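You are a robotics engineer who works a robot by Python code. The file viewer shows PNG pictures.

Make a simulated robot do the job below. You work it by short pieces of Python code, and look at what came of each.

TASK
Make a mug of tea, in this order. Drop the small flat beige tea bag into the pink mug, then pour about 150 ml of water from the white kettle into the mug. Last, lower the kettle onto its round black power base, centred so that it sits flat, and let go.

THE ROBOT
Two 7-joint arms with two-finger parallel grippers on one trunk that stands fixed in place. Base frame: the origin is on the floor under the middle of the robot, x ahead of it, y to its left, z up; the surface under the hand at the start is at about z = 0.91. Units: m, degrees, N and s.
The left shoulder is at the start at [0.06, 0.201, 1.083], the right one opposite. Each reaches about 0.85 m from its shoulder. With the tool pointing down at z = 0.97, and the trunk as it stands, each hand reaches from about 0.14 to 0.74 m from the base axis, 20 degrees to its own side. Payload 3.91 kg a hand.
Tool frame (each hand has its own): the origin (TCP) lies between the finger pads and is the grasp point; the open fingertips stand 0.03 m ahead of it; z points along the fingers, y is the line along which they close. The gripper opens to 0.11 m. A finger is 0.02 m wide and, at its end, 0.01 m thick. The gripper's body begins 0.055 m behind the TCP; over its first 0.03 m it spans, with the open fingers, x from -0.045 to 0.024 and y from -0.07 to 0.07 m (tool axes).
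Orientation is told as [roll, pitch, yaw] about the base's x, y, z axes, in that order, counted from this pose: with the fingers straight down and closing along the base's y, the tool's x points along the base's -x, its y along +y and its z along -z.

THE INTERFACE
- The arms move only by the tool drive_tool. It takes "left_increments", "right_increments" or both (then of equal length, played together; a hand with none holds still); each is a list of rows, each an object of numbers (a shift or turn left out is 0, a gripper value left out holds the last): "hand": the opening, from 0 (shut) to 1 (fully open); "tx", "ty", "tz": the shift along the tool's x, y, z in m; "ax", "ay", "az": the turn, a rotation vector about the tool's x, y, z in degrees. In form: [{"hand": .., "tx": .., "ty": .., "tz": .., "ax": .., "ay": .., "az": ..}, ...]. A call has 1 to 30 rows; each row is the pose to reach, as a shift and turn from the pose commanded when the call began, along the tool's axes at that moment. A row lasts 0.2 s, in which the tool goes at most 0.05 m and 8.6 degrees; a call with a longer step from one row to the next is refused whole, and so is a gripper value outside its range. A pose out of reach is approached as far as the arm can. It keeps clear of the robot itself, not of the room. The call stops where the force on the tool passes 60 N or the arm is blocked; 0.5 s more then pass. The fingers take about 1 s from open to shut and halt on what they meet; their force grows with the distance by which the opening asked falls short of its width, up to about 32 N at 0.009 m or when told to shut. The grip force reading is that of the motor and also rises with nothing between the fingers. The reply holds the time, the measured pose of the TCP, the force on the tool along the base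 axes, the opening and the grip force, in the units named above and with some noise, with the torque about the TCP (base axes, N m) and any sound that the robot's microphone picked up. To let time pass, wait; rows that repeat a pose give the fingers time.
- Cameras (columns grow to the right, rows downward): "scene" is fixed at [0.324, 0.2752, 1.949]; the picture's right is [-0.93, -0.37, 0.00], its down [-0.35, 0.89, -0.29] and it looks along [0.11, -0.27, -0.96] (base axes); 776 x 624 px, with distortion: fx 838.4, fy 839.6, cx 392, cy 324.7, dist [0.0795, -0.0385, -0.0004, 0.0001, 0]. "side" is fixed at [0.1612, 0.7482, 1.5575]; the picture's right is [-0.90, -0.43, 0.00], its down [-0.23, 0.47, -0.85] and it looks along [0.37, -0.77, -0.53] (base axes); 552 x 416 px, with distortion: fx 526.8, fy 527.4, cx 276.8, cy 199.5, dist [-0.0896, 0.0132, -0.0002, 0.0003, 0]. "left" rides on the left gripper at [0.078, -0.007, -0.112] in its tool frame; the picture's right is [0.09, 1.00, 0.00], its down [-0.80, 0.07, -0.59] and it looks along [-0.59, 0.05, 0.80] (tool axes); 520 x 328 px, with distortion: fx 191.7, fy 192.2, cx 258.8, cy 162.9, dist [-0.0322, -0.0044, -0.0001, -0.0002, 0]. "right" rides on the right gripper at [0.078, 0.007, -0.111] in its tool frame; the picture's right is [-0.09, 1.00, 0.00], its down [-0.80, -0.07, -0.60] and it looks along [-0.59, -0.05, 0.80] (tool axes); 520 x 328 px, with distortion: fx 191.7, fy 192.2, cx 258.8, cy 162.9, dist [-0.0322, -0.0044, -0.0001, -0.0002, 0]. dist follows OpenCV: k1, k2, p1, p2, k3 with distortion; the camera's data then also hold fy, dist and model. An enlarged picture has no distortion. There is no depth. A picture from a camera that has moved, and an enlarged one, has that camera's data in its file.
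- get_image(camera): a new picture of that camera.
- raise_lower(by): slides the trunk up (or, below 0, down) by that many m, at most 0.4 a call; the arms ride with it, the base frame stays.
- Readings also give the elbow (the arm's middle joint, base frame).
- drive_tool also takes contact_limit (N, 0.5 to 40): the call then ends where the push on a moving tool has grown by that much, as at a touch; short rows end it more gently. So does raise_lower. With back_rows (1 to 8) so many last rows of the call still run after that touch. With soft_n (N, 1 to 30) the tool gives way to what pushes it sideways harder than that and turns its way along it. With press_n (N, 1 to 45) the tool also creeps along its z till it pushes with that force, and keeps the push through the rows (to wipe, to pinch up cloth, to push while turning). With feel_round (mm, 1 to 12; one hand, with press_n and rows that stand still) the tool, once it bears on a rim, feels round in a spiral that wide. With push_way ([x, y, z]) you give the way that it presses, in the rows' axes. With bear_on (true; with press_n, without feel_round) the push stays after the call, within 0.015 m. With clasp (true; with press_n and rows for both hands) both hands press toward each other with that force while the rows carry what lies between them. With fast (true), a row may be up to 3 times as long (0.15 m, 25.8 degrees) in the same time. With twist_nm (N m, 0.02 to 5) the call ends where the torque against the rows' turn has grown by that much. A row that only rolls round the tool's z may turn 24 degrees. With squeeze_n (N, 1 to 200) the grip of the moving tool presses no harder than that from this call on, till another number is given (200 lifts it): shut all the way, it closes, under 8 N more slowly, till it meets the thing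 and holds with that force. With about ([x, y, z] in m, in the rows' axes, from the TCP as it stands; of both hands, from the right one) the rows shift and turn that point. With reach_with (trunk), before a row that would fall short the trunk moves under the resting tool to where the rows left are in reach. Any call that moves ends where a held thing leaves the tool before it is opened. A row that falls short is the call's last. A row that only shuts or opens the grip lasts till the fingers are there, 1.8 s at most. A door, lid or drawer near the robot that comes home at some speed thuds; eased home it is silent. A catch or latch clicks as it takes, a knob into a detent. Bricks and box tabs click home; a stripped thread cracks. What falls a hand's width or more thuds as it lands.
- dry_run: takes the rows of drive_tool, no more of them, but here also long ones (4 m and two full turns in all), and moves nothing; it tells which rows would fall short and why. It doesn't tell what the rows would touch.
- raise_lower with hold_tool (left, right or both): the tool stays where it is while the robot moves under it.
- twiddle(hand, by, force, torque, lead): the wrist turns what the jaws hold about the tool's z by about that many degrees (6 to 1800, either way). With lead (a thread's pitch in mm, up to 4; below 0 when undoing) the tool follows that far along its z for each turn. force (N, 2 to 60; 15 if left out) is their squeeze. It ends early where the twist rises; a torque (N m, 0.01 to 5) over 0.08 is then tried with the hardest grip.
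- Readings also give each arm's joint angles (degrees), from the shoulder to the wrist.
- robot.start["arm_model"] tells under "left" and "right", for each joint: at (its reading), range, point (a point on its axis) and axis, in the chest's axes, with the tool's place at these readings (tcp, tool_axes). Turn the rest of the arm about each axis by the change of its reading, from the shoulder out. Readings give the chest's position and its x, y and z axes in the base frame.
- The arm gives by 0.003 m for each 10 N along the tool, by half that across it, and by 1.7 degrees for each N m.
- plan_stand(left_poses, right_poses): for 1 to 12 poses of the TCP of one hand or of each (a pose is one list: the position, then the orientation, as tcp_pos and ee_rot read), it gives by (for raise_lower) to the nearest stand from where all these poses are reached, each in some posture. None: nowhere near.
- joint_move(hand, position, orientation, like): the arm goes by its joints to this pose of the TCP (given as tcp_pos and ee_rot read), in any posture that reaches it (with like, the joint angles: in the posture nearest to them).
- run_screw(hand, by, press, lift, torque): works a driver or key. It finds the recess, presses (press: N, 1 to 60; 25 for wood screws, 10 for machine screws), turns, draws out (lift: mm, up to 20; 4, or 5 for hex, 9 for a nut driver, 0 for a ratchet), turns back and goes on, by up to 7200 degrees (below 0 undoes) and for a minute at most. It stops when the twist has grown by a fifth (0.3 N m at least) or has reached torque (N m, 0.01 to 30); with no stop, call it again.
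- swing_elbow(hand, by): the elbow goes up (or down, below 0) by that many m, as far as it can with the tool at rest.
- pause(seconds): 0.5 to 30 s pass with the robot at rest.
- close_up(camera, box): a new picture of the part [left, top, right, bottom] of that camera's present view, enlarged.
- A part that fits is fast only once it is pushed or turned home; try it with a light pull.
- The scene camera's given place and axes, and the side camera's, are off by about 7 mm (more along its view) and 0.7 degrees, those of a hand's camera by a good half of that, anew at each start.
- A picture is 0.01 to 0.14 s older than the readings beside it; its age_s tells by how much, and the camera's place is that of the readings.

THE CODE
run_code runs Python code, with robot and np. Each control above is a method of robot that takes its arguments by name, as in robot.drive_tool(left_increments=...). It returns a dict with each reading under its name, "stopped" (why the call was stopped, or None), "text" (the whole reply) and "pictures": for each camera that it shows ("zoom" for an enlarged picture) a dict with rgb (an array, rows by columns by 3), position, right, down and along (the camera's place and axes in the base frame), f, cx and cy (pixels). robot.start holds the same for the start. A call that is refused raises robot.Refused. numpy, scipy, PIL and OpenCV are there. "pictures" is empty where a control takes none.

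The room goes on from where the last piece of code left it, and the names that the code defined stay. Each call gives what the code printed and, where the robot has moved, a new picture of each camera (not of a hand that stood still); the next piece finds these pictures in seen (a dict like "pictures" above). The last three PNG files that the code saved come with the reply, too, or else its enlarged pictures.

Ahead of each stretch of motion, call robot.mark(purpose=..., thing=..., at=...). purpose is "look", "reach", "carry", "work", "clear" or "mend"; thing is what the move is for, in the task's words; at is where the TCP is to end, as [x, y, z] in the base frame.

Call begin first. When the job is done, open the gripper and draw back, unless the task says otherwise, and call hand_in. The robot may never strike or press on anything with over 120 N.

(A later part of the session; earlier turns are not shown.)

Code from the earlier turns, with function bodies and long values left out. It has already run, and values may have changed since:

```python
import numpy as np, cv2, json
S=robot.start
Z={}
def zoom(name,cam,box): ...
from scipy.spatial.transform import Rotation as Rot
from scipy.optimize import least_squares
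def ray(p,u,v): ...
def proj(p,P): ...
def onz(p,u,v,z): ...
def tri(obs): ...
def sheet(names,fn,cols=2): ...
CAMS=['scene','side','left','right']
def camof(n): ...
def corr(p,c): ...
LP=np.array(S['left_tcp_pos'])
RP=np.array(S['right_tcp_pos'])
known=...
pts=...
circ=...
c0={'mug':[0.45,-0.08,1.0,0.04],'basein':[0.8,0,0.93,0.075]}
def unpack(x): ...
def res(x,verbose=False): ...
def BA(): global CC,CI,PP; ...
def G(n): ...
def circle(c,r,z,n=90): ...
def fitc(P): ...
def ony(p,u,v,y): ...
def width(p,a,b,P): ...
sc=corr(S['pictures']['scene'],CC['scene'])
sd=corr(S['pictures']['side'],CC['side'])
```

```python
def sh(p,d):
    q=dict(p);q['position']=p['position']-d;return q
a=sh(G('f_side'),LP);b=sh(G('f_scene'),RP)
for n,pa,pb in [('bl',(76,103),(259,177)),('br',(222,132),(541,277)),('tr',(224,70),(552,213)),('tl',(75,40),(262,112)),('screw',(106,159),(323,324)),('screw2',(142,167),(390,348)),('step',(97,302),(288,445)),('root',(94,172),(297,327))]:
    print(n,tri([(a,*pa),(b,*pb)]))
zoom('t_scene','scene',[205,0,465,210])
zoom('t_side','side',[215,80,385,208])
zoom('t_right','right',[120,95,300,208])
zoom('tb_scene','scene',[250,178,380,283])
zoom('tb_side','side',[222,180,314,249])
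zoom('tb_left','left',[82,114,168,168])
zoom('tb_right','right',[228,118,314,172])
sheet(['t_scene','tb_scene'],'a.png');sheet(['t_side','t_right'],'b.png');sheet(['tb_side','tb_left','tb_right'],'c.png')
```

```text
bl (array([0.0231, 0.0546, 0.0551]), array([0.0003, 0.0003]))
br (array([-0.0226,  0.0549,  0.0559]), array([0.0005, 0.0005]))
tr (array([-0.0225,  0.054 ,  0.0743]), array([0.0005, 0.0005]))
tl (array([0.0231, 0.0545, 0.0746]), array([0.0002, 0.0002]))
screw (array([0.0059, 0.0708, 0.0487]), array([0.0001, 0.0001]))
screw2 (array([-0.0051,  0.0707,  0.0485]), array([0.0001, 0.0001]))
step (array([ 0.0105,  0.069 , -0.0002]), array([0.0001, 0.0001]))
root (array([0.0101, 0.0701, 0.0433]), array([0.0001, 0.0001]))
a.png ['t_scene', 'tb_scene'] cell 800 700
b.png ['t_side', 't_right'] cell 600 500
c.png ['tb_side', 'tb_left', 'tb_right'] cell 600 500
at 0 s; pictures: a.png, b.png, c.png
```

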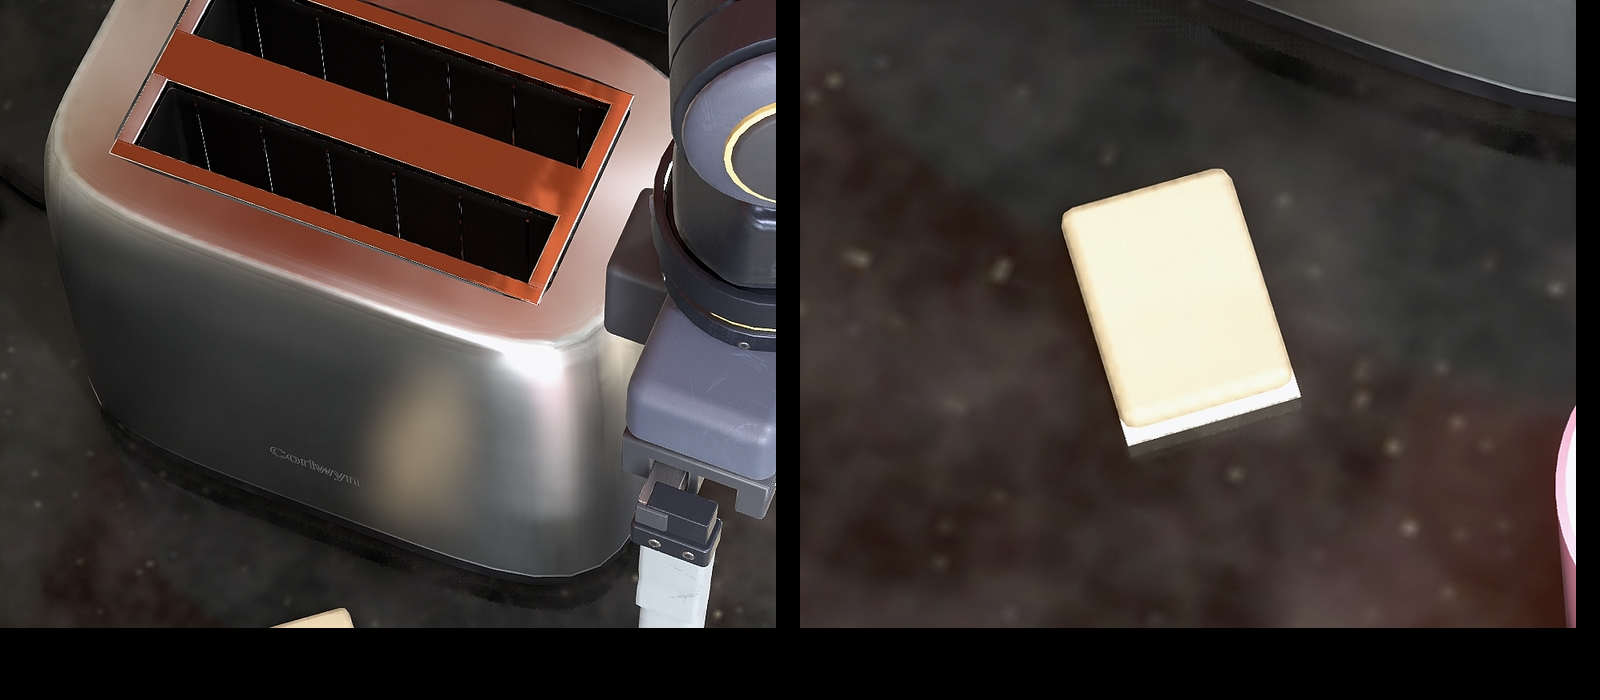

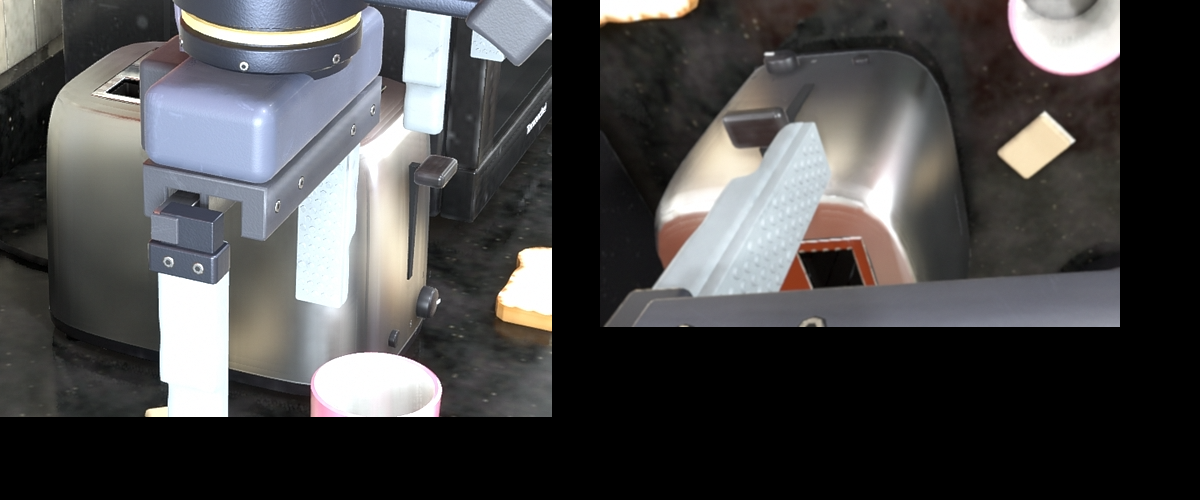

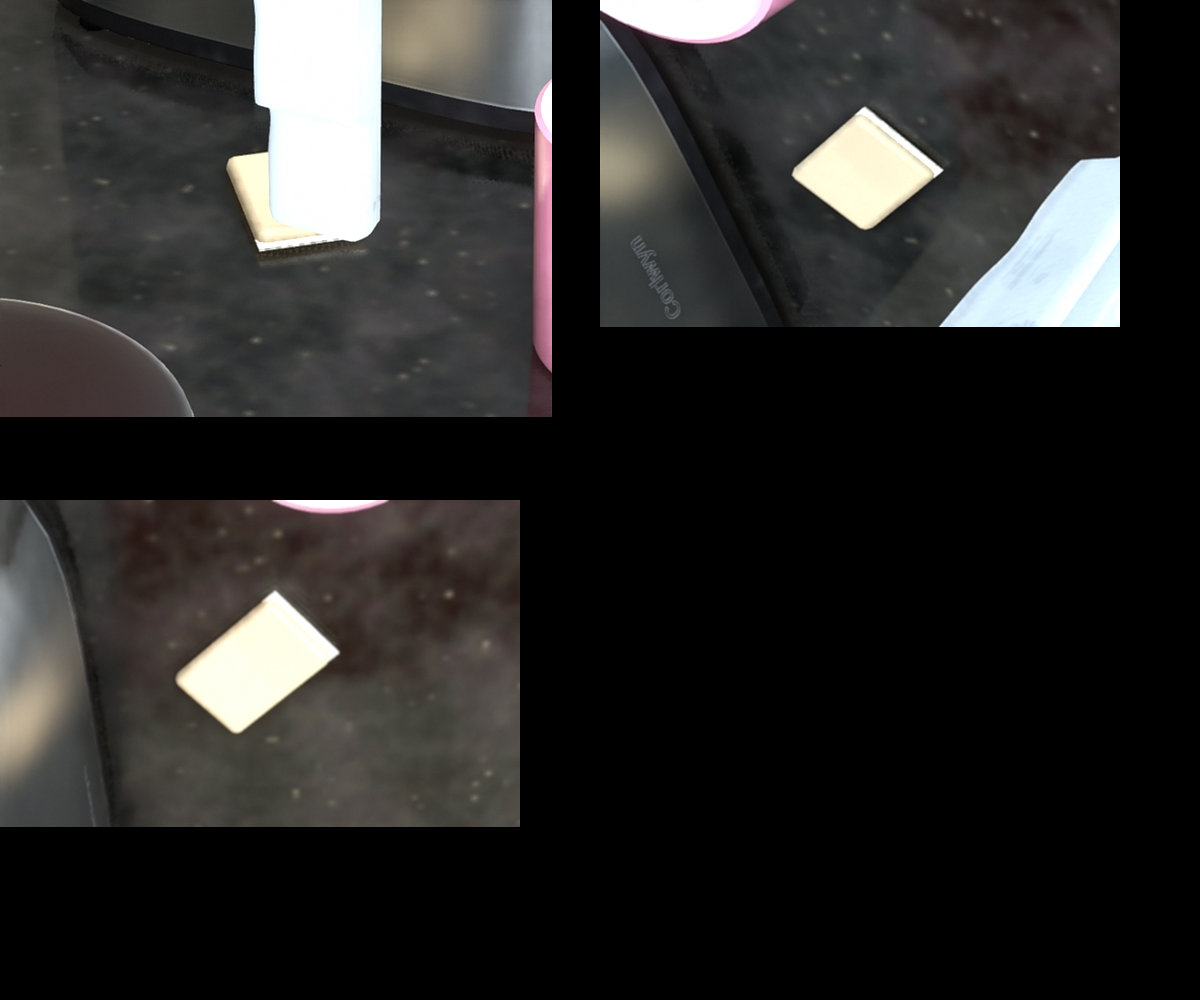

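```python
def onx(p,u,v,x):
    o,d=ray(p,u,v);return o+d*(x-o[0])/d[0]
a=sh(G('t_side'),LP)
for u,v in [(278,206),(301,183),(353,130),(373,110)]: print(onx(a,u,v,-0.0235),onz(a,u,v,0.067))
zoom('fa_right','right',[110,115,290,228]);zoom('fb_right','right',[250,110,430,223])
zoom('fa_left','left',[100,110,280,223]);zoom('fb_left','left',[250,115,430,228])
sheet(['fa_right','fb_right','fa_left','fb_left'],'a.png')
```

```text
[-0.0235  0.0465  0.0649] [-0.0252  0.0505  0.067 ]
[-0.0235  0.0263  0.0649] [-0.0252  0.0306  0.067 ]
[-0.0235 -0.0234  0.0652] [-0.025  -0.0194  0.067 ]
[-0.0235 -0.0443  0.0651] [-0.025  -0.0401  0.067 ]
a.png ['fa_right', 'fb_right', 'fa_left', 'fb_left'] cell 600 400
at 0 s; pictures: a.png
```

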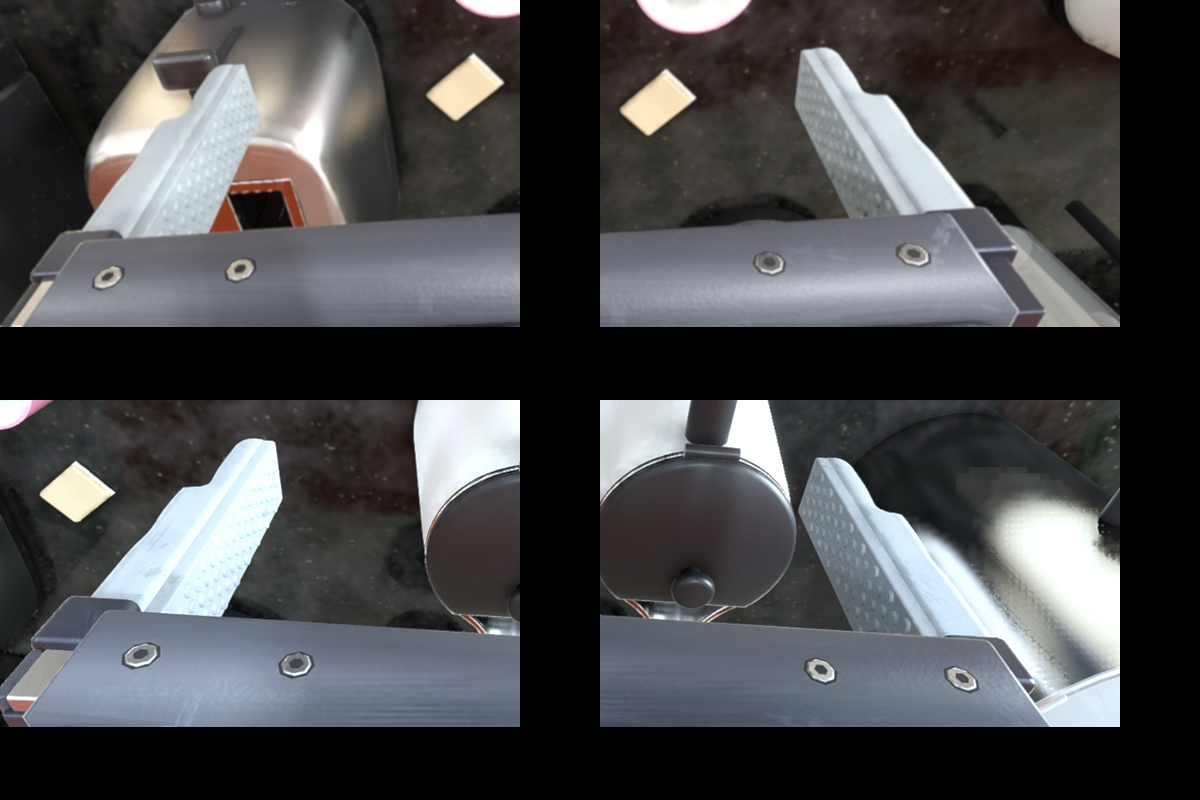

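```python
for P0,h,obs in [(RP,'right',[('fa',-.045,107,277),('fa',-.025,240,269),('fb',.025,169,263),('fb',.045,313,254)]),(LP,'left',[('fa',-.045,140,255),('fa',-.025,296,264),('fb',.025,220,270),('fb',.045,362,279)])]:
    for n,y,u,v in obs: known.append((P0+[-.0235,y,.065],n+'_'+h,u,v))
known+= [(RP+[0,-.055,-.03],'fa_right',252.5,92),(RP+[0,.055,-.03],'fb_right',198.5,77),(LP+[0,-.055,-.03],'fa_left',279,69),(LP+[0,.055,-.03],'fb_left',207,86)]
pts['tA']=[('tb_scene',501,397),('tb_left',265,107),('tb_right',276,91)]
pts['tB']=[('tb_scene',328,446),('tb_left',343,171),('tb_right',340,152),('tb_side',259,251)]
BA()
R0=np.diag([-1.,1,-1])
def RfromE(e): return Rot.from_euler('xyz',e,degrees=True).as_matrix()@R0
def EfromR(R): return Rot.from_matrix(R@R0.T).as_euler('xyz',degrees=True)
def Rz(a): return Rot.from_euler('z',a,degrees=True).as_matrix()
def Ry(a): return Rot.from_euler('y',a,degrees=True).as_matrix()
# kettle volume against tilt
g=np.mgrid[-.085:.085:.002,-.085:.085:.002,.012:.195:.002].reshape(3,-1).T
rr=np.interp(g[:,2],[.012,.03,.195],[.077,.080,.057]);g=g[np.hypot(g[:,0],g[:,1])<rr]
lip=np.array([.080,0,.192])
for th in range(30,100,5):
    up=Ry(th)[2];m=g@up<lip@up
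    print(th,int(m.sum()*.008),end=' | ')
```

```text
known f_side [-0.4517 -0.3469]
known f_side [-0.229  0.284]
known f_scene [-0.3584 -0.1005]
known fr_side [ 0.3121 -0.2869]
known fr_side [ 0.4099 -0.6611]
known fa_right [0.2083 0.0315]
known fa_right [-0.2721  0.1299]
known fb_right [0.1965 0.1121]
known fb_right [-0.1589  0.2536]
known fa_left [0.1282 0.0097]
known fa_left [-0.2099  0.045 ]
known fb_left [0.5139 0.1133]
known fb_left [0.076  0.0275]
known fa_right [ 0.924  -0.9712]
known fb_right [-0.5614  0.2951]
known fa_left [ 0.3421 -0.1751]
known fb_left [-0.6794 -1.1169]
tA [ 0.5602 -0.1149  0.9113] [0.2 0.2 0.1]
tB [ 0.5913 -0.0893  0.9114] [0.2 0.2 0.3 0.1]
tC [ 0.6273 -0.135   0.9142] [0.3 0.4 0.2 0.5]
tD [ 0.5975 -0.1605  0.9116] [0.4 0.4 0.3]
knob [0.5026 0.2701 1.1306] [0.9 0.7 0.8 0.3]
spend [0.3857 0.1368 0.9113] [0.7 0.3 0.7]
spneck [0.3779 0.045  0.9142] [0.6 0.6 0.4 0.6]
spbowl [0.3764 0.0238 0.9161] [0.4 0.6 0.2 0.2]
speck1 [0.3675 0.0915 0.9088] [0.3 0.6 1.3 0.6]
sw [0.434  0.3668 0.9331] [0.1 0.1]
bread [ 0.3596 -0.3749  0.9091] [1.3 0.5 0.6]
spout [0.5728 0.2716 1.101 ] [0.6 0.5 0.4]
mug [ 0.447  -0.0975  1.0037  0.0402] [-0.2 -0.3  0.2  0.1 -0.2  0.2 -0.2  0.2  0.5  0.6 -0.4  0.1  0.7 -0.1  0.2  0.  -0.6 -0.3 -0.1 -0.5]
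basein [ 0.8228 -0.03    0.9264  0.0793] [ 0.2 -1.   0.4  1.   0.2 -2.  -0.4  0.7  0.1  0.3]
scene [-0.0018 -0.0052 -0.0008] [ 0.8425  0.2226 -0.4403]
side [0.0002 0.0014 0.0014] [-0.2612 -0.0857  0.1295]
left [ 0.0001 -0.0015 -0.0023] [-0.228  -0.3092  0.0116]
right [ 0.0027 -0.0004 -0.0091] [ 0.1807 -0.1426 -0.1039]
30 2238 | 35 2099 | 40 1930 | 45 1719 | 50 1453 | 55 1166 | 60 895 | 65 657 | 70 447 | 75 273 | 80 133 | 85 37 | 90 0 | 95 0 |
at 0 s; pictures: none, as the robot has not moved
```

```python
from scipy.interpolate import CubicSpline, PchipInterpolator
CMD={h:(np.array(S[h+'_tcp_pos']),RfromE(S[h+'_ee_rot'])) for h in('left','right')}
LAST=S
def meas(r,h): return np.array(r[h+'_tcp_pos']),RfromE(r[h+'_ee_rot'])
def torows(h,poses,hands=None):
    p0,Q0=CMD[h];rows=[]
    for i,(p,R) in enumerate(poses):
        t=Q0.T@(p-p0);a=Rot.from_matrix(Q0.T@R).as_rotvec(degrees=True)
        row=dict(zip(['tx','ty','tz','ax','ay','az'],map(float,[*t,*a])))
        if hands is not None and hands[i] is not None: row['hand']=float(hands[i])
        rows.append(row)
    return rows
def ease(n,k=0.3):
    t=(np.arange(n)+.5)/n;v=np.minimum(1,np.minimum(t,1-t)/k);return np.cumsum(v)/v.sum()
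def steps(h,poses):
    L=[CMD[h]]+list(poses)
    return max(np.linalg.norm(b[0]-a[0]) for a,b in zip(L,L[1:])),max(np.degrees(Rot.from_matrix(a[1].T@b[1]).magnitude()) for a,b in zip(L,L[1:]))
def path(h,wps,v=0.04,w=7.5,n=None):
    L=[CMD[h]]+[(np.array(p,float),R) for p,R in wps];Q0=L[0][1]
    X=np.array([[*p,*Rot.from_matrix(Q0.T@R).as_rotvec(degrees=True)] for p,R in L])
    d=np.maximum(np.linalg.norm(np.diff(X[:,:3],axis=0),axis=1)/v,np.linalg.norm(np.diff(X[:,3:],axis=0),axis=1)/w)+1e-6
    s=np.r_[0,np.cumsum(d)];f=PchipInterpolator(s/s[-1],X)
    m=n or max(1,int(np.ceil(s[-1])))
    while True:
        P=[(x[:3],Q0@Rot.from_rotvec(x[3:],degrees=True).as_matrix()) for x in f(np.clip(ease(m),0,1))]
        a,b=steps(h,P)
        if n or (a<=v*1.001 and b<=w*1.001): return P
        m+=1
def show(r,h):
    print('t',r['t'],'stopped',r['stopped'],h,r[h+'_tcp_pos'],r[h+'_ee_rot'],'F',r[h+'_ft_force'],'T',r[h+'_torque'],'open',r[h+'_opening'],r[h+'_finger_force'],'q',r[h+'_joint angles'],'elbow',r[h+'_elbow'],'chest',r['chest position'])
def drive(h,poses,hands=None,quiet=False,**kw):
    global LAST
    r=robot.drive_tool(**{h+'_increments':torows(h,poses,hands)},**kw);LAST=r
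    CMD[h]=meas(r,h) if r['stopped'] else poses[-1]
    if not quiet: show(r,h)
    return r
def dry(h,poses): 
    r=robot.dry_run(**{h+'_increments':torows(h,poses)});print(r['text']);return r
tab=(PP['tA']+PP['tB'])/2;sa=PP['tB']-PP['tA'];byaw=np.degrees(np.arctan2(sa[1],sa[0]))-90
ub=Rz(byaw)[:,0];Rb=RfromE([0,-22,byaw])
tip=tab+0.023*ub;tip[2]=0.9122;pb=tip-0.03*Rb[:,2]
print(byaw,pb)
pre=pb+[0,0,0.03]
P1=path('right',[([0.54,-0.105,1.09],RfromE([0,-18,byaw+8])),(pre,Rb)],v=0.045)
for p,R in P1:print(p,EfromR(R))
dry('right',P1)
K0=np.array([0.489,0.2705,0.9085]);LIP=np.array([0.083,0,0.1925])
def kpose(yaw,tilt,lip,gp,gR):
    Rk=Rz(yaw)@Ry(tilt);return np.array(lip)+Rk@(gp-LIP),Rk@gR
for phi in (35,50):
    gp=np.array([-0.09,0,0.14]);gR=RfromE([0,phi-90,0])
    for yw in (-60,-90):
        L=[kpose(0,0,K0+LIP,gp,gR),kpose(yw,0,[0.44,-0.05,1.15],gp,gR),kpose(yw,55,[0.44,-0.085,1.05],gp,gR),kpose(yw,80,[0.44,-0.085,1.03],gp,gR),kpose(-20,0,np.array([0.823,-0.03,0.95])+Rz(-20)@LIP,gp,gR)]
        print(phi,yw,robot.plan_stand(left_poses=[[*map(float,p),*map(float,EfromR(R))] for p,R in L])['text'])
        dry('left',L)
```

```text
-50.54995301554711 [ 0.5833 -0.1112  0.94  ]
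[ 0.425  -0.1388  1.215 ] [-0.1015 -0.3671 -0.9139]
[ 0.4311 -0.1357  1.213 ] [-0.3716 -1.46   -3.608 ]
[ 0.4411 -0.131   1.2085] [-0.7143 -3.2461 -7.9417]
[ 0.4547 -0.125   1.1998] [ -0.995   -5.6513 -13.6836]
[ 0.4717 -0.1184  1.1853] [ -1.0796  -8.5408 -20.5082]
[ 0.488  -0.1131  1.1674] [ -0.94   -11.1662 -26.6914]
[ 0.5038 -0.1091  1.147 ] [ -0.6689 -13.5062 -32.2031]
[ 0.519  -0.1064  1.1245] [ -0.3557 -15.5543 -37.0004]
[ 0.5337 -0.1051  1.1007] [ -0.0852 -17.3139 -41.0313]
[ 0.5478 -0.1052  1.0748] [  0.0869 -18.8132 -44.3181]
[ 0.5612 -0.1063  1.0413] [  0.1935 -20.1374 -47.1333]
[ 0.5711 -0.1079  1.0113] [  0.1891 -21.0363 -48.92  ]
[ 0.5779 -0.1096  0.9885] [  0.1144 -21.6    -49.9283]
[ 0.5819 -0.1108  0.9747] [  0.0336 -21.9044 -50.4109]
[ 0.5833 -0.1112  0.97  ] [  0.   -22.   -50.55]
every row is in reach
35 -60 by: None
left hand would fall short: row 4, 5 (row 4: the arm would meet the other arm; short by 0.017 m and 6.0 degrees; another posture of the arm reaches the last pose; with reach_with the robot looks for a place from which the rows are in reach)
35 -90 by: None
left hand would fall short: row 4, 5 (row 4: the arm would meet the other arm; short by 0.014 m and 5.0 degrees; another posture of the arm reaches the last pose; with reach_with the robot looks for a place from which the rows are in reach)
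50 -60 by: None
left hand would fall short: row 4, 5 (row 4: the arm would meet the other arm; short by 0.042 m and 16.0 degrees; another posture of the arm reaches the last pose; with reach_with the robot looks for a place from which the rows are in reach)
50 -90 by: None
left hand would fall short: row 4, 5 (row 4: the arm would meet the other arm; short by 0.039 m and 16.0 degrees; another posture of the arm reaches the last pose; with reach_with the robot looks for a place from which the rows are in reach)
at 0 s; pictures: scene, side
```

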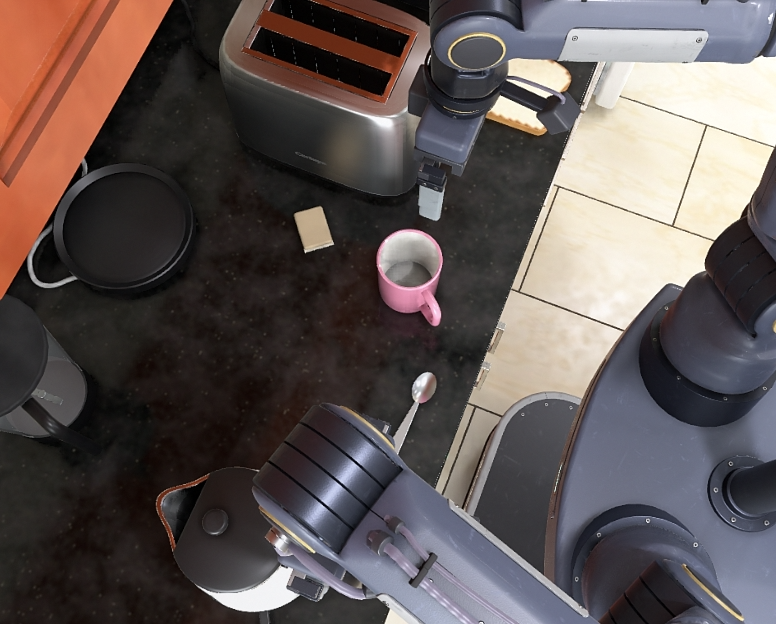

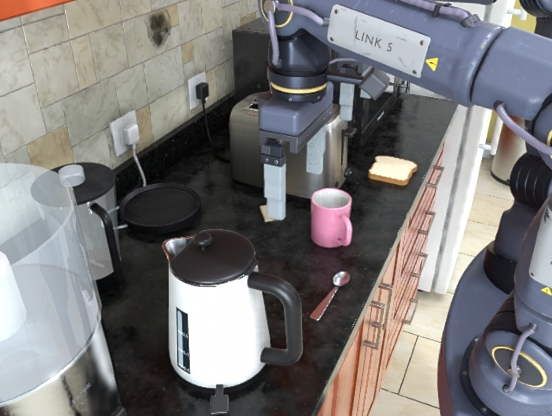

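```python
robot.mark(purpose='reach',thing='tea bag',at=list(map(float,pb)))
r=drive('right',P1,list(np.linspace(1,0.55,len(P1))))
zoom('p1_right','right',[180,85,340,186]);zoom('p1_side','side',[222,160,332,243]);zoom('p1_left','left',[70,100,180,169])
for n in ['p1_right','p1_left']: print(n,[proj(G(n),PP[k])[0] for k in ('tA','tB','tC','tD')])
```

```text
t 4.2 stopped None right [0.5813, -0.1117, 0.9705] [0.0, -21.8, -50.4] F [0.1, 0.8, -0.7] T [-0.02, 0.01, -0.01] open 0.0599 0.1 q [-37.1, 53.2, -29.8, 79.3, -20.5, 50.7, 79.6] elbow [0.2772, -0.1164, 1.3279] chest [0.0014, -0.0, 1.082]
p1_right [array([169.8523,  39.6579]), array([318.3596,  26.8612]), array([314.774 , 173.1579]), array([202.6517, 177.2135])]
p1_left [array([267.8411, 150.2832]), array([328.5813, 199.9929]), array([268.3095, 246.5182]), array([210.7612, 200.0114])]
at 4 s; pictures: scene, right, side, 048_zoom.png, 049_zoom.png, 050_zoom.png
```

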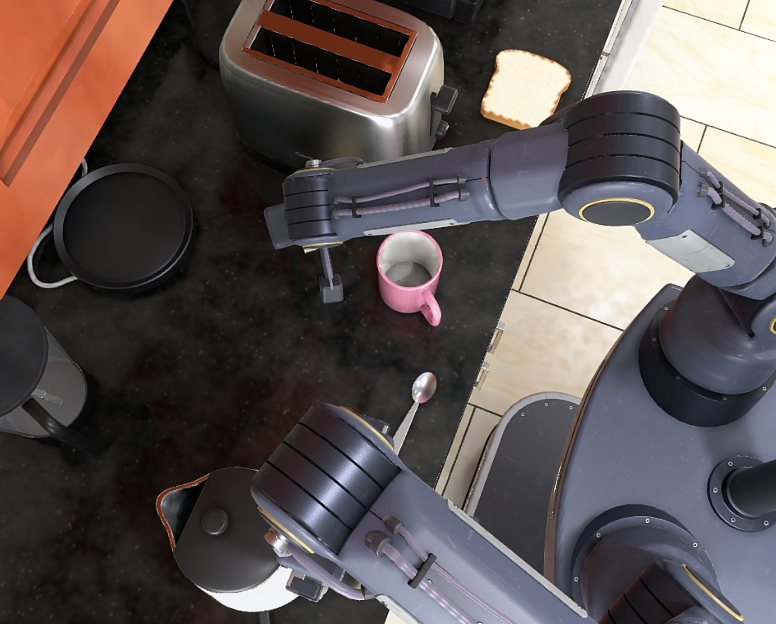

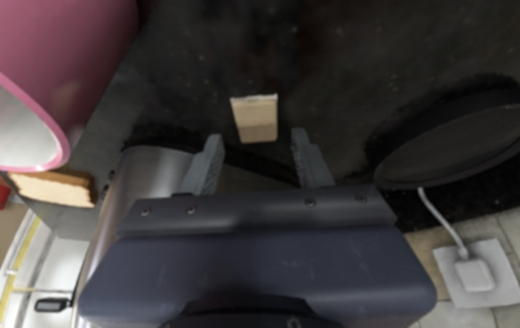

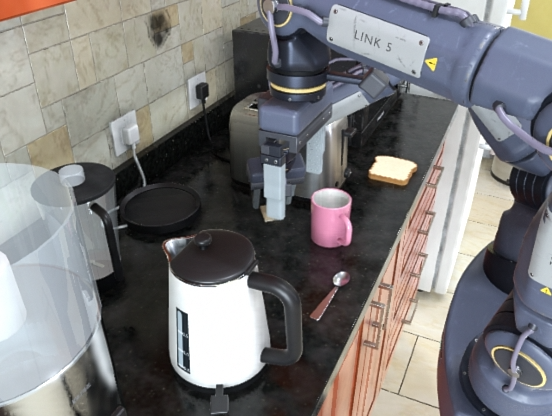

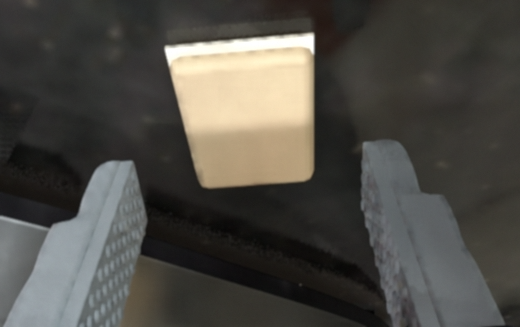

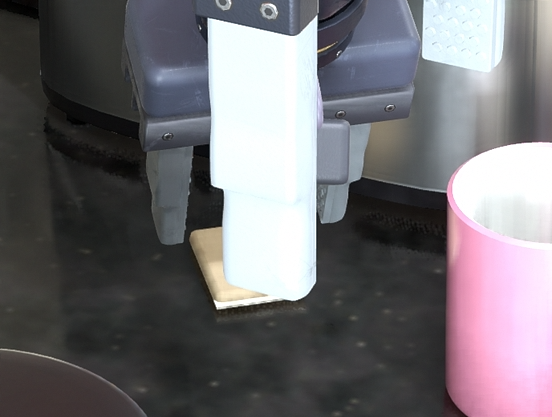

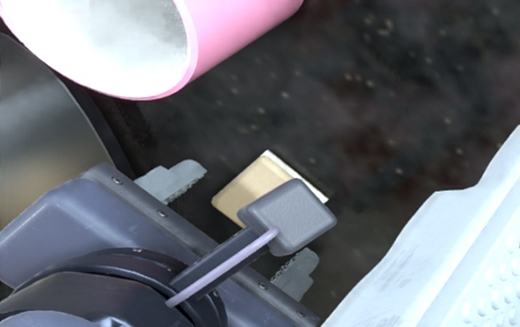

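```python
for i in range(4):
    r=robot.get_image(camera='right');print(r['pictures']['right']['position'],r['pictures']['right']['along'],[k for k in r.keys()][:5])
pts['tA'].append(('p1_right',164,46));pts['tB'].append(('p1_right',314.5,33))
pR,RR=meas(LAST,'right')
known+=[(pR+RR@[0,-.03,.03],'p1_right',140,190),(pR+RR@[0,.03,.03],'p1_right',361.5,173)]
BA()
zoom('pb_right','right',[350,60,520,210])
print(proj(G('p1_side'),pR+RR@[.0235,.045,-.065]),proj(G('p1_side'),pR+RR@[.0235,-.045,-.065]))
```

```text
[ 0.515  -0.0206  1.045 ] [ 0.4998 -0.6876 -0.5267] ['stopped', 'text', 'taken', 'pictures']
[ 0.515  -0.0206  1.045 ] [ 0.4998 -0.6876 -0.5267] ['stopped', 'text', 'taken', 'pictures']
[ 0.515  -0.0206  1.045 ] [ 0.4998 -0.6876 -0.5267] ['stopped', 'text', 'taken', 'pictures']
[ 0.515  -0.0206  1.045 ] [ 0.4998 -0.6876 -0.5267] ['stopped', 'text', 'taken', 'pictures']
known f_side [-0.437  -0.3064]
known f_side [-0.1888  0.2877]
known f_scene [-0.6751 -0.0931]
known fr_side [ 0.1132 -0.1456]
known fr_side [ 0.1236 -0.4112]
known fa_right [0.5194 0.3453]
known fa_right [-0.0897  0.4491]
known fb_right [0.1202 0.4402]
known fb_right [-0.3181  0.5847]
known fa_left [ 0.0661 -0.0124]
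known fa_left [-0.2827  0.0327]
known fb_left [0.5268 0.1325]
known fb_left [0.1678 0.0622]
known fa_right [ 1.236 -0.501]
known fb_right [-0.5204  0.7183]
known fa_left [ 0.5104 -0.1284]
known fb_left [-0.4409 -1.0997]
known p1_right [-0.0198 -1.0399]
known p1_right [-0.9655 -1.0295]
tA [ 0.559  -0.1154  0.9128] [0.  0.5 0.2 0.5]
tB [ 0.5904 -0.0901  0.9123] [0.2 0.2 0.4 0.3 0.4]
tC [ 0.6263 -0.1357  0.915 ] [0.3 0.4 0.3 0.4]
tD [ 0.5964 -0.161   0.9127] [0.5 0.5 0.3]
knob [0.5025 0.2695 1.1305] [0.9 0.6 0.7 0.3]
spend [0.3854 0.136  0.9118] [0.7 0.3 0.8]
spneck [0.3775 0.0444 0.9149] [0.6 0.6 0.3 0.6]
spbowl [0.376  0.0232 0.9168] [0.5 0.6 0.2 0.2]
speck1 [0.3672 0.0909 0.9094] [0.3 0.6 1.4 0.6]
sw [0.4338 0.3657 0.9336] [0.1 0.1]
bread [ 0.3587 -0.3747  0.9105] [1.2 0.5 0.6]
spout [0.5725 0.2707 1.1009] [0.6 0.5 0.4]
mug [ 0.4463 -0.0978  1.0043  0.0401] [-0.2 -0.3  0.1  0.1 -0.2  0.2 -0.1  0.1  0.5  0.6 -0.5  0.2  0.6  0.   0.2 -0.1 -0.4 -0.2 -0.1 -0.4]
basein [ 0.8213 -0.0309  0.9272  0.0791] [ 0.2 -1.   0.3  1.   0.2 -2.  -0.4  0.7  0.1  0.4]
scene [-0.0032 -0.0041  0.0005] [ 0.9259  0.3375 -0.3984]
side [-0.0011  0.0022  0.0037] [-0.1946  0.0302  0.0756]
left [ 0.0003 -0.0014 -0.0022] [-0.1884 -0.4448  0.0142]
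right [ 0.0028 -0.0008 -0.0095] [ 0.1754 -0.2316 -0.0778]
[[173.9166 136.2122]] [[392.4077 108.324 ]]
at 4 s; pictures: 056_zoom.png
```

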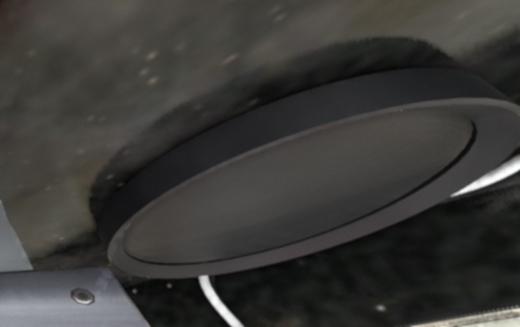

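```python
pb2=pb+[0,0,0.0012]
r=drive('right',path('right',[(pb2,Rb)],v=0.012),contact_limit=3)
r=drive('right',[CMD['right']],[0.0],squeeze_n=9)
zoom('p2_right','right',[180,95,340,196])
```

```text
t 5.7 stopped None right [0.5824, -0.1117, 0.9415] [0.0, -21.8, -50.4] F [0.2, 0.0, -0.1] T [-0.03, -0.02, 0.02] open 0.0599 0.1 q [-36.4, 56.0, -29.9, 80.5, -20.5, 47.0, 81.0] elbow [0.287, -0.1116, 1.3176] chest [0.0032, 0.0006, 1.0827]
t 8.1 stopped None right [0.5813, -0.1107, 0.9416] [-0.1, -21.9, -50.5] F [0.0, -0.8, 0.5] T [-0.04, -0.01, -0.01] open 0.0355 8.3 q [-36.4, 56.2, -29.9, 80.2, -20.5, 47.2, 81.0] elbow [0.2873, -0.1112, 1.3163] chest [0.003, 0.0006, 1.0827]
at 8 s; pictures: scene, right, side, 059_zoom.png
```

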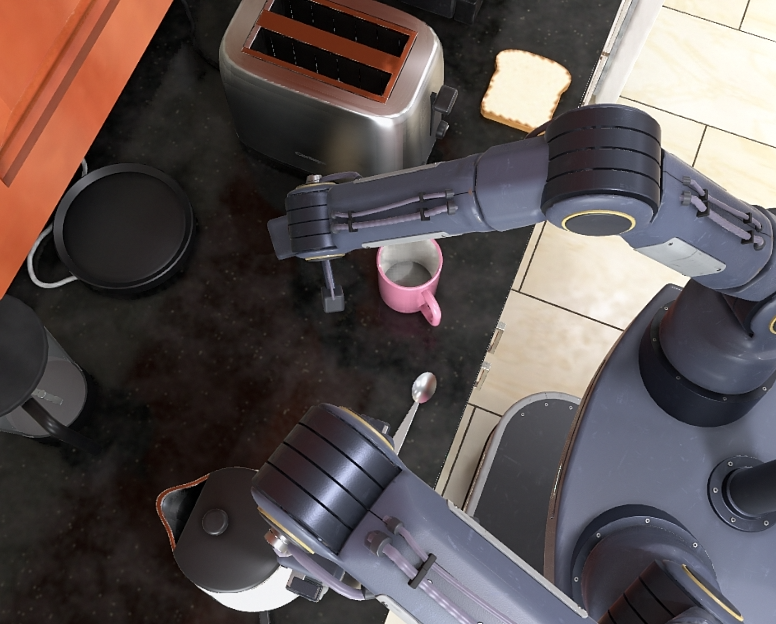

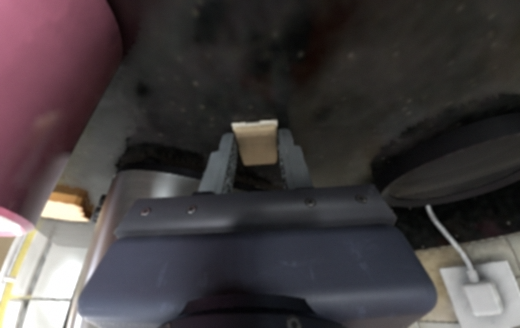

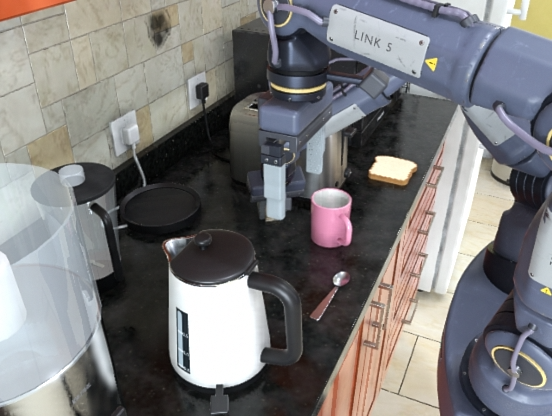

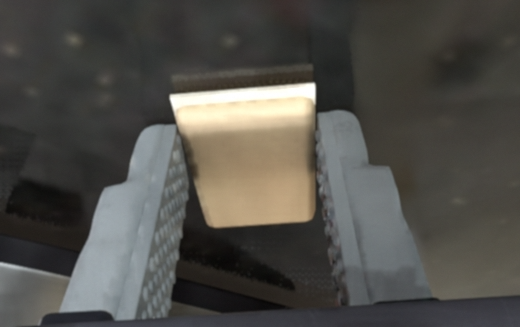

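```python
MUG=np.array([0.4467,-0.0977,1.004])
tab=(PP['tA']+PP['tB'])/2;bc=tab+0.031*ub;bc[2]=0.9128
bt=Rb.T@(bc-np.array([0.5819,-0.1112,0.9415]))
Rm=RfromE([0,14,-28]);pm=MUG+[0,0,0.001]-Rm@bt
print(bt,pm,pm+0.03*Rm[:,2])
P2=path('right',[(pb2+[-0.002,0,0.06],Rb),([0.54,-0.107,1.072],RfromE([0,-10,-43])),(pm+[0.008,0,0.035],RfromE([0,11,-30])),(pm,Rm)],v=0.035,w=6.5)
for p,R in P2:print(p+R@bt,EfromR(R))
robot.mark(purpose='carry',thing='tea bag',at=list(map(float,pm)))
r=drive('right',P2)
zoom('p3_right','right',[170,70,350,184]);zoom('p3_side','side',[275,150,395,240]);zoom('p3_left','left',[35,55,150,128])
```

```text
[-0.0077 -0.0002  0.0341] [ 0.4474 -0.0979  1.0399] [ 0.441  -0.0945  1.0108]
[ 0.5958 -0.1267  0.9156] [ -0.   -22.   -50.55]
[ 0.5957 -0.1267  0.9246] [ -0.   -22.   -50.55]
[ 0.5954 -0.1267  0.9394] [ -0.   -22.   -50.55]
[ 0.5946 -0.1267  0.9594] [ -0.   -22.   -50.55]
[ 0.5916 -0.1263  0.9847] [  0.0091 -21.5182 -50.2399]
[ 0.5782 -0.123   1.0144] [  0.0773 -17.7535 -47.8377]
[ 0.5593 -0.1184  1.0361] [  0.1265 -12.4671 -44.5209]
[ 0.541  -0.1145  1.0399] [ -0.2006  -7.8936 -41.7193]
[ 0.5197 -0.1102  1.04  ] [ -0.4858  -3.1337 -38.8467]
[ 0.4969 -0.1056  1.04  ] [ -0.5416   1.7518 -35.8901]
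[ 0.4758 -0.1016  1.04  ] [ -0.3797   6.303  -33.0723]
[ 0.4605 -0.0991  1.04  ] [ -0.1105   9.8618 -30.7707]
[ 0.453  -0.0983  1.0358] [  0.0604  11.9525 -29.3547]
[ 0.4491 -0.0979  1.0198] [  0.0438  13.1631 -28.5569]
[ 0.4472 -0.0978  1.0085] [  0.0103  13.8007 -28.1347]
[ 0.4467 -0.0977  1.005 ] [  0.  14. -28.]
t 11.7 stopped None right [0.4465, -0.0978, 1.0409] [-0.1, 13.9, -27.8] F [0.1, -1.0, -0.2] T [0.01, -0.01, -0.02] open 0.0321 6.3 q [-27.2, 33.4, -14.9, 89.1, -1.9, 73.7, 44.4] elbow [0.2274, -0.2195, 1.3775] chest [0.0029, 0.0003, 1.0827]
at 12 s; pictures: scene, right, side, 062_zoom.png, 063_zoom.png, 064_zoom.png
```

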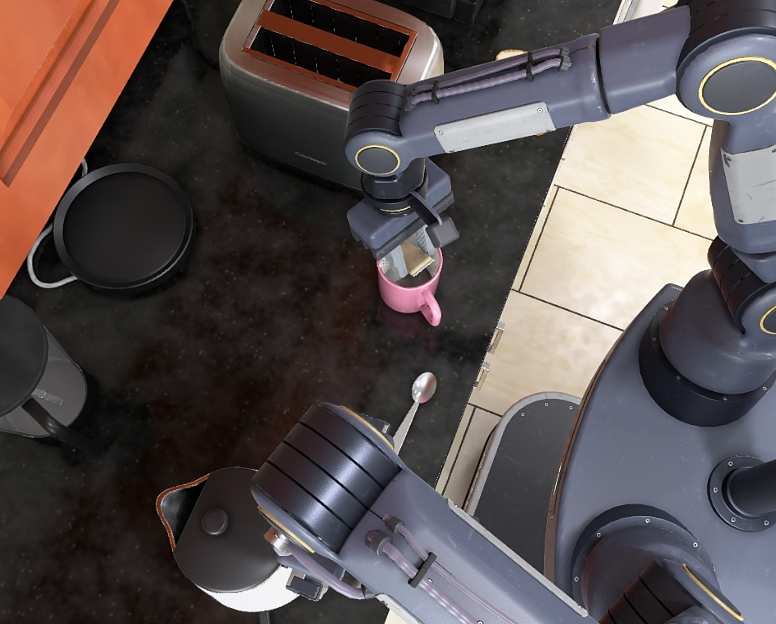

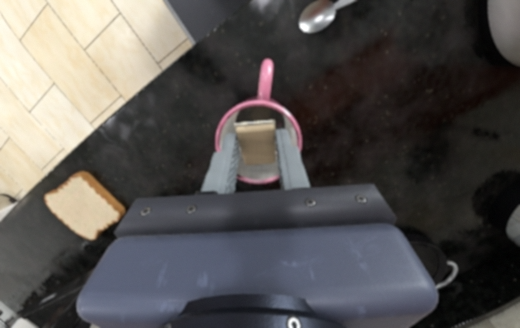

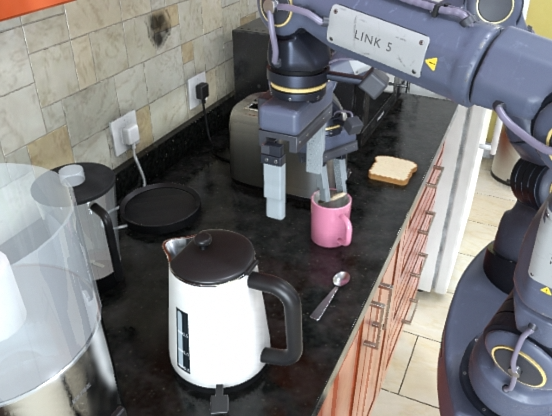

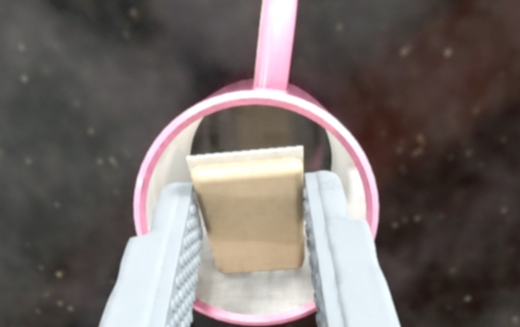

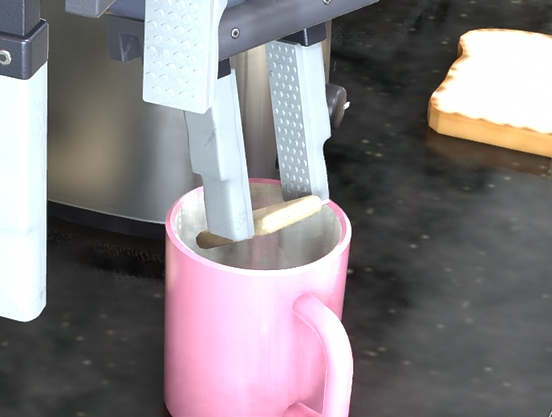

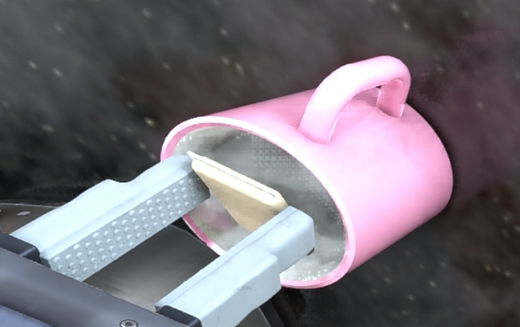

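```python
park=np.array([0.405,-0.28,1.17]);Rpark=RfromE([0,0,0])
robot.mark(purpose='clear',thing='tea bag',at=list(map(float,park)))
r=drive('right',[CMD['right']],[0.45])
P3=path('right',[(pm+[-0.003,-0.005,0.06],RfromE([0,11,-23])),([0.42,-0.19,1.16],RfromE([0,4,-9])),(park,Rpark)],v=0.045)
r=drive('right',P3)
zoom('e_scene','scene',[345,215,475,320]);zoom('e_right','right',[310,40,470,141]);zoom('e_side','side',[285,175,377,244])
```

```text
t 12.5 stopped None right [0.4465, -0.0977, 1.0414] [-0.1, 14.0, -27.8] F [0.9, 0.1, -1.0] T [-0.03, -0.01, 0.0] open 0.0493 0.0 q [-27.2, 33.5, -14.9, 89.0, -1.9, 73.8, 44.4] elbow [0.2274, -0.2195, 1.3775] chest [0.0029, 0.0003, 1.0827]
t 15.4 stopped None right [0.4047, -0.2805, 1.1698] [0.0, 0.1, 0.0] F [-0.1, -0.1, -0.2] T [-0.01, -0.02, -0.04] open 0.0493 0.1 q [-20.3, 6.0, -17.7, 90.7, -18.3, 84.9, 4.6] elbow [0.0924, -0.3058, 1.405] chest [0.0019, 0.0009, 1.0841]
at 15 s; pictures: scene, right, side, 068_zoom.png, 069_zoom.png, 070_zoom.png
```

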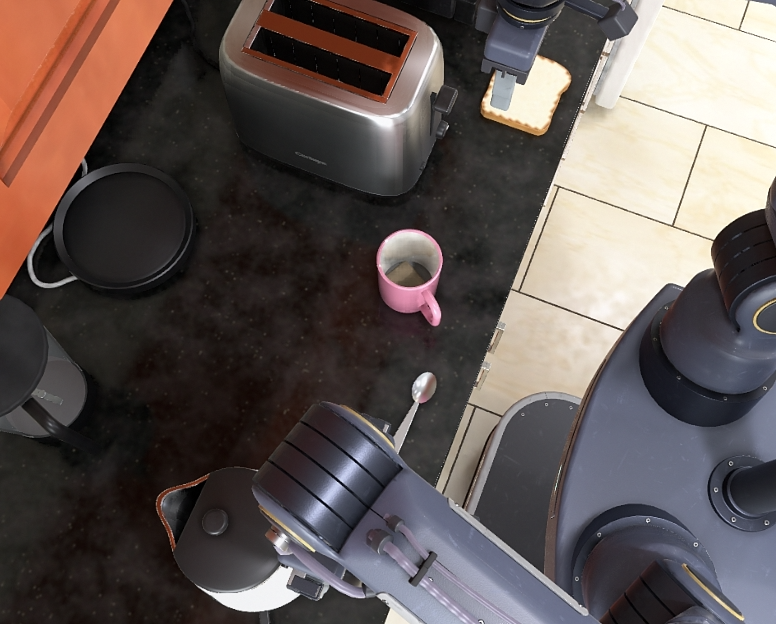

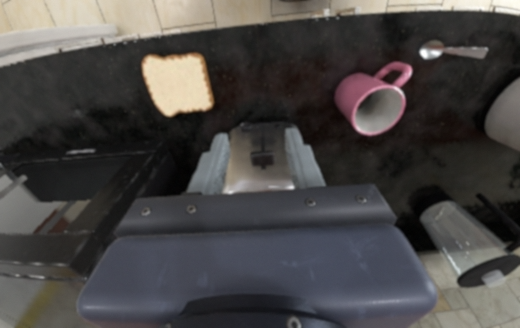

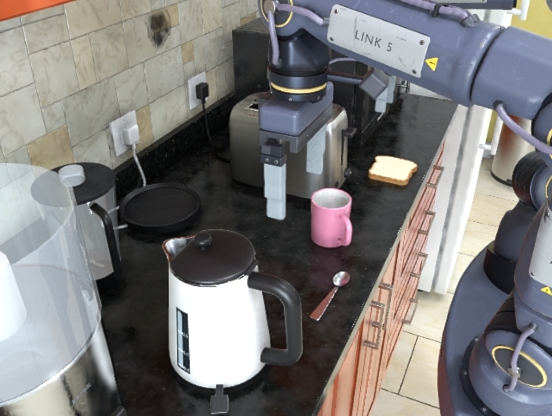

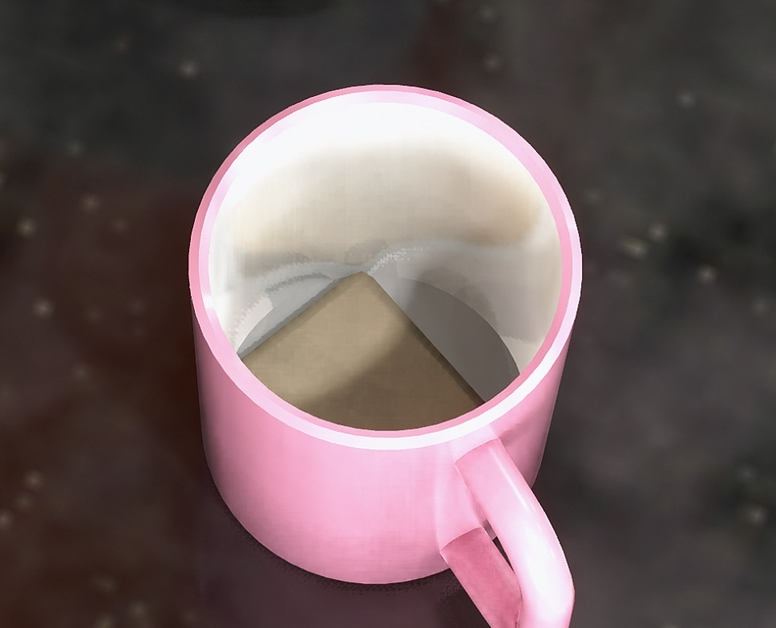

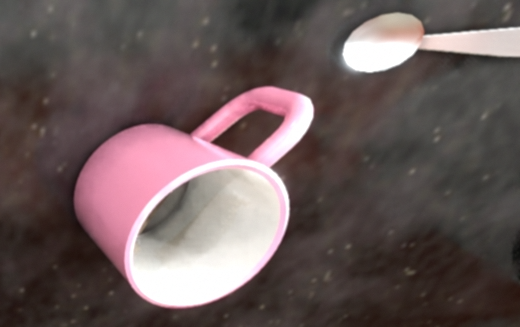

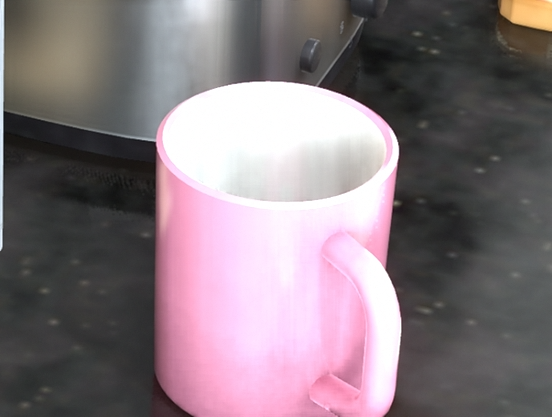

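```python
zoom('k2_side','side',[150,215,320,416])
KC=np.array([0.4895,0.2700])
def sil(p,u,v,c=KC):
    o,d=ray(p,u,v);t=((c-o[:2])@d[:2])/(d[:2]@d[:2]);X=o+t*d;return np.linalg.norm(X[:2]-c),X[2]
for u,v in [(136,130),(134,180),(134,230),(135,280),(314,115),(326,190),(334,240),(338,268)]: print('k_side',np.round(sil(G('k_side'),u,v),4))
for u,v in [(125,20),(125,150),(126,250)]: print('g_side',np.round(sil(G('g_side'),u,v),4))
for u,v in [(231,45),(247,140),(258,200),(270,280),(276,330)]: print('h_side',np.round(sil(G('h_side'),u,v),4))
# handle centre line: rays on the outline must pass at radius rh
out=[(230,63),(270,71),(310,83),(345,104),(370,130),(386,162),(391,195),(393,260),(395,330),(392,365),(375,393),(340,406),(280,403),(250,396)]
inn=[(205,121),(245,132),(285,143),(312,163),(326,188),(331,260),(336,320),(336,346),(300,344),(265,338)]
pth=G('h_side')
ctrl0=np.array([[.431,1.087],[.41,1.088],[.392,1.088],[.377,1.081],[.369,1.065],[.366,1.026],[.364,.984],[.367,.966],[.378,.956],[.397,.95],[.415,.944]])
def curve(c,n=300):
    s=np.r_[0,np.cumsum(np.linalg.norm(np.diff(ctrl0,axis=0),axis=1))];q=CubicSpline(s,c,bc_type='natural')(np.linspace(0,s[-1],n));return np.c_[q[:,0],np.full(n,KC[1]),q[:,1]]
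rs=[ray(pth,*q) for q in out+inn]+[ray(G('k_right'),*q) for q in [(420,527),(470,527),(510,528),(410,563),(460,567),(505,570),(350,554),(362,583),(495,620)]]
def hres(x):
    C=curve(x[:-1].reshape(-1,2));return np.r_[[(np.linalg.norm(np.cross(C-o,d),axis=1).min()-x[-1])/.0005 for o,d in rs],(x[:-1]-ctrl0.ravel())/.004]
s=least_squares(hres,np.r_[ctrl0.ravel(),.012],x_scale=.01);HC=curve(s.x[:-1].reshape(-1,2));print(s.x[:-1].reshape(-1,2),s.x[-1],np.round(s.fun[:len(rs)],1))
```

```text
k_side [0.061  1.0852]
k_side [0.0673 1.0412]
k_side [0.0725 0.9942]
k_side [0.0773 0.9438]
k_side [0.0631 1.083 ]
k_side [0.0706 1.0123]
k_side [0.076  0.9612]
k_side [0.0789 0.931 ]
g_side [0.0674 1.0347]
g_side [0.073  0.9843]
g_side [0.0772 0.9432]
h_side [0.0622 1.0842]
h_side [0.0675 1.0362]
h_side [0.0715 1.0042]
h_side [0.0759 0.9593]
h_side [0.0782 0.9298]
[[0.7989 1.2558]
 [0.4051 1.2112]
 [0.4163 1.0945]
 [0.3886 1.0895]
 [0.3676 1.0575]
 [0.3655 1.0276]
 [0.3638 0.9806]
 [0.3686 0.966 ]
 [0.3773 0.9582]
 [0.3957 0.9505]
 [0.4172 0.9458]] 0.01254853458886819 [-11.9 -11.1  -2.2  -3.8  -1.4   0.6  -1.2  -2.2  -2.6  -1.3  -0.6  -1.8  -1.5  -1.9   2.1  -6.6  -2.2  -0.6  -3.6  -1.7  -2.4  -3.3  -1.5  -1.7  19.6  -1.2
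 -10.2 -12.  -13.6   3.5  25.    9.4  43.7]
at 15 s; pictures: 072_zoom.png
```

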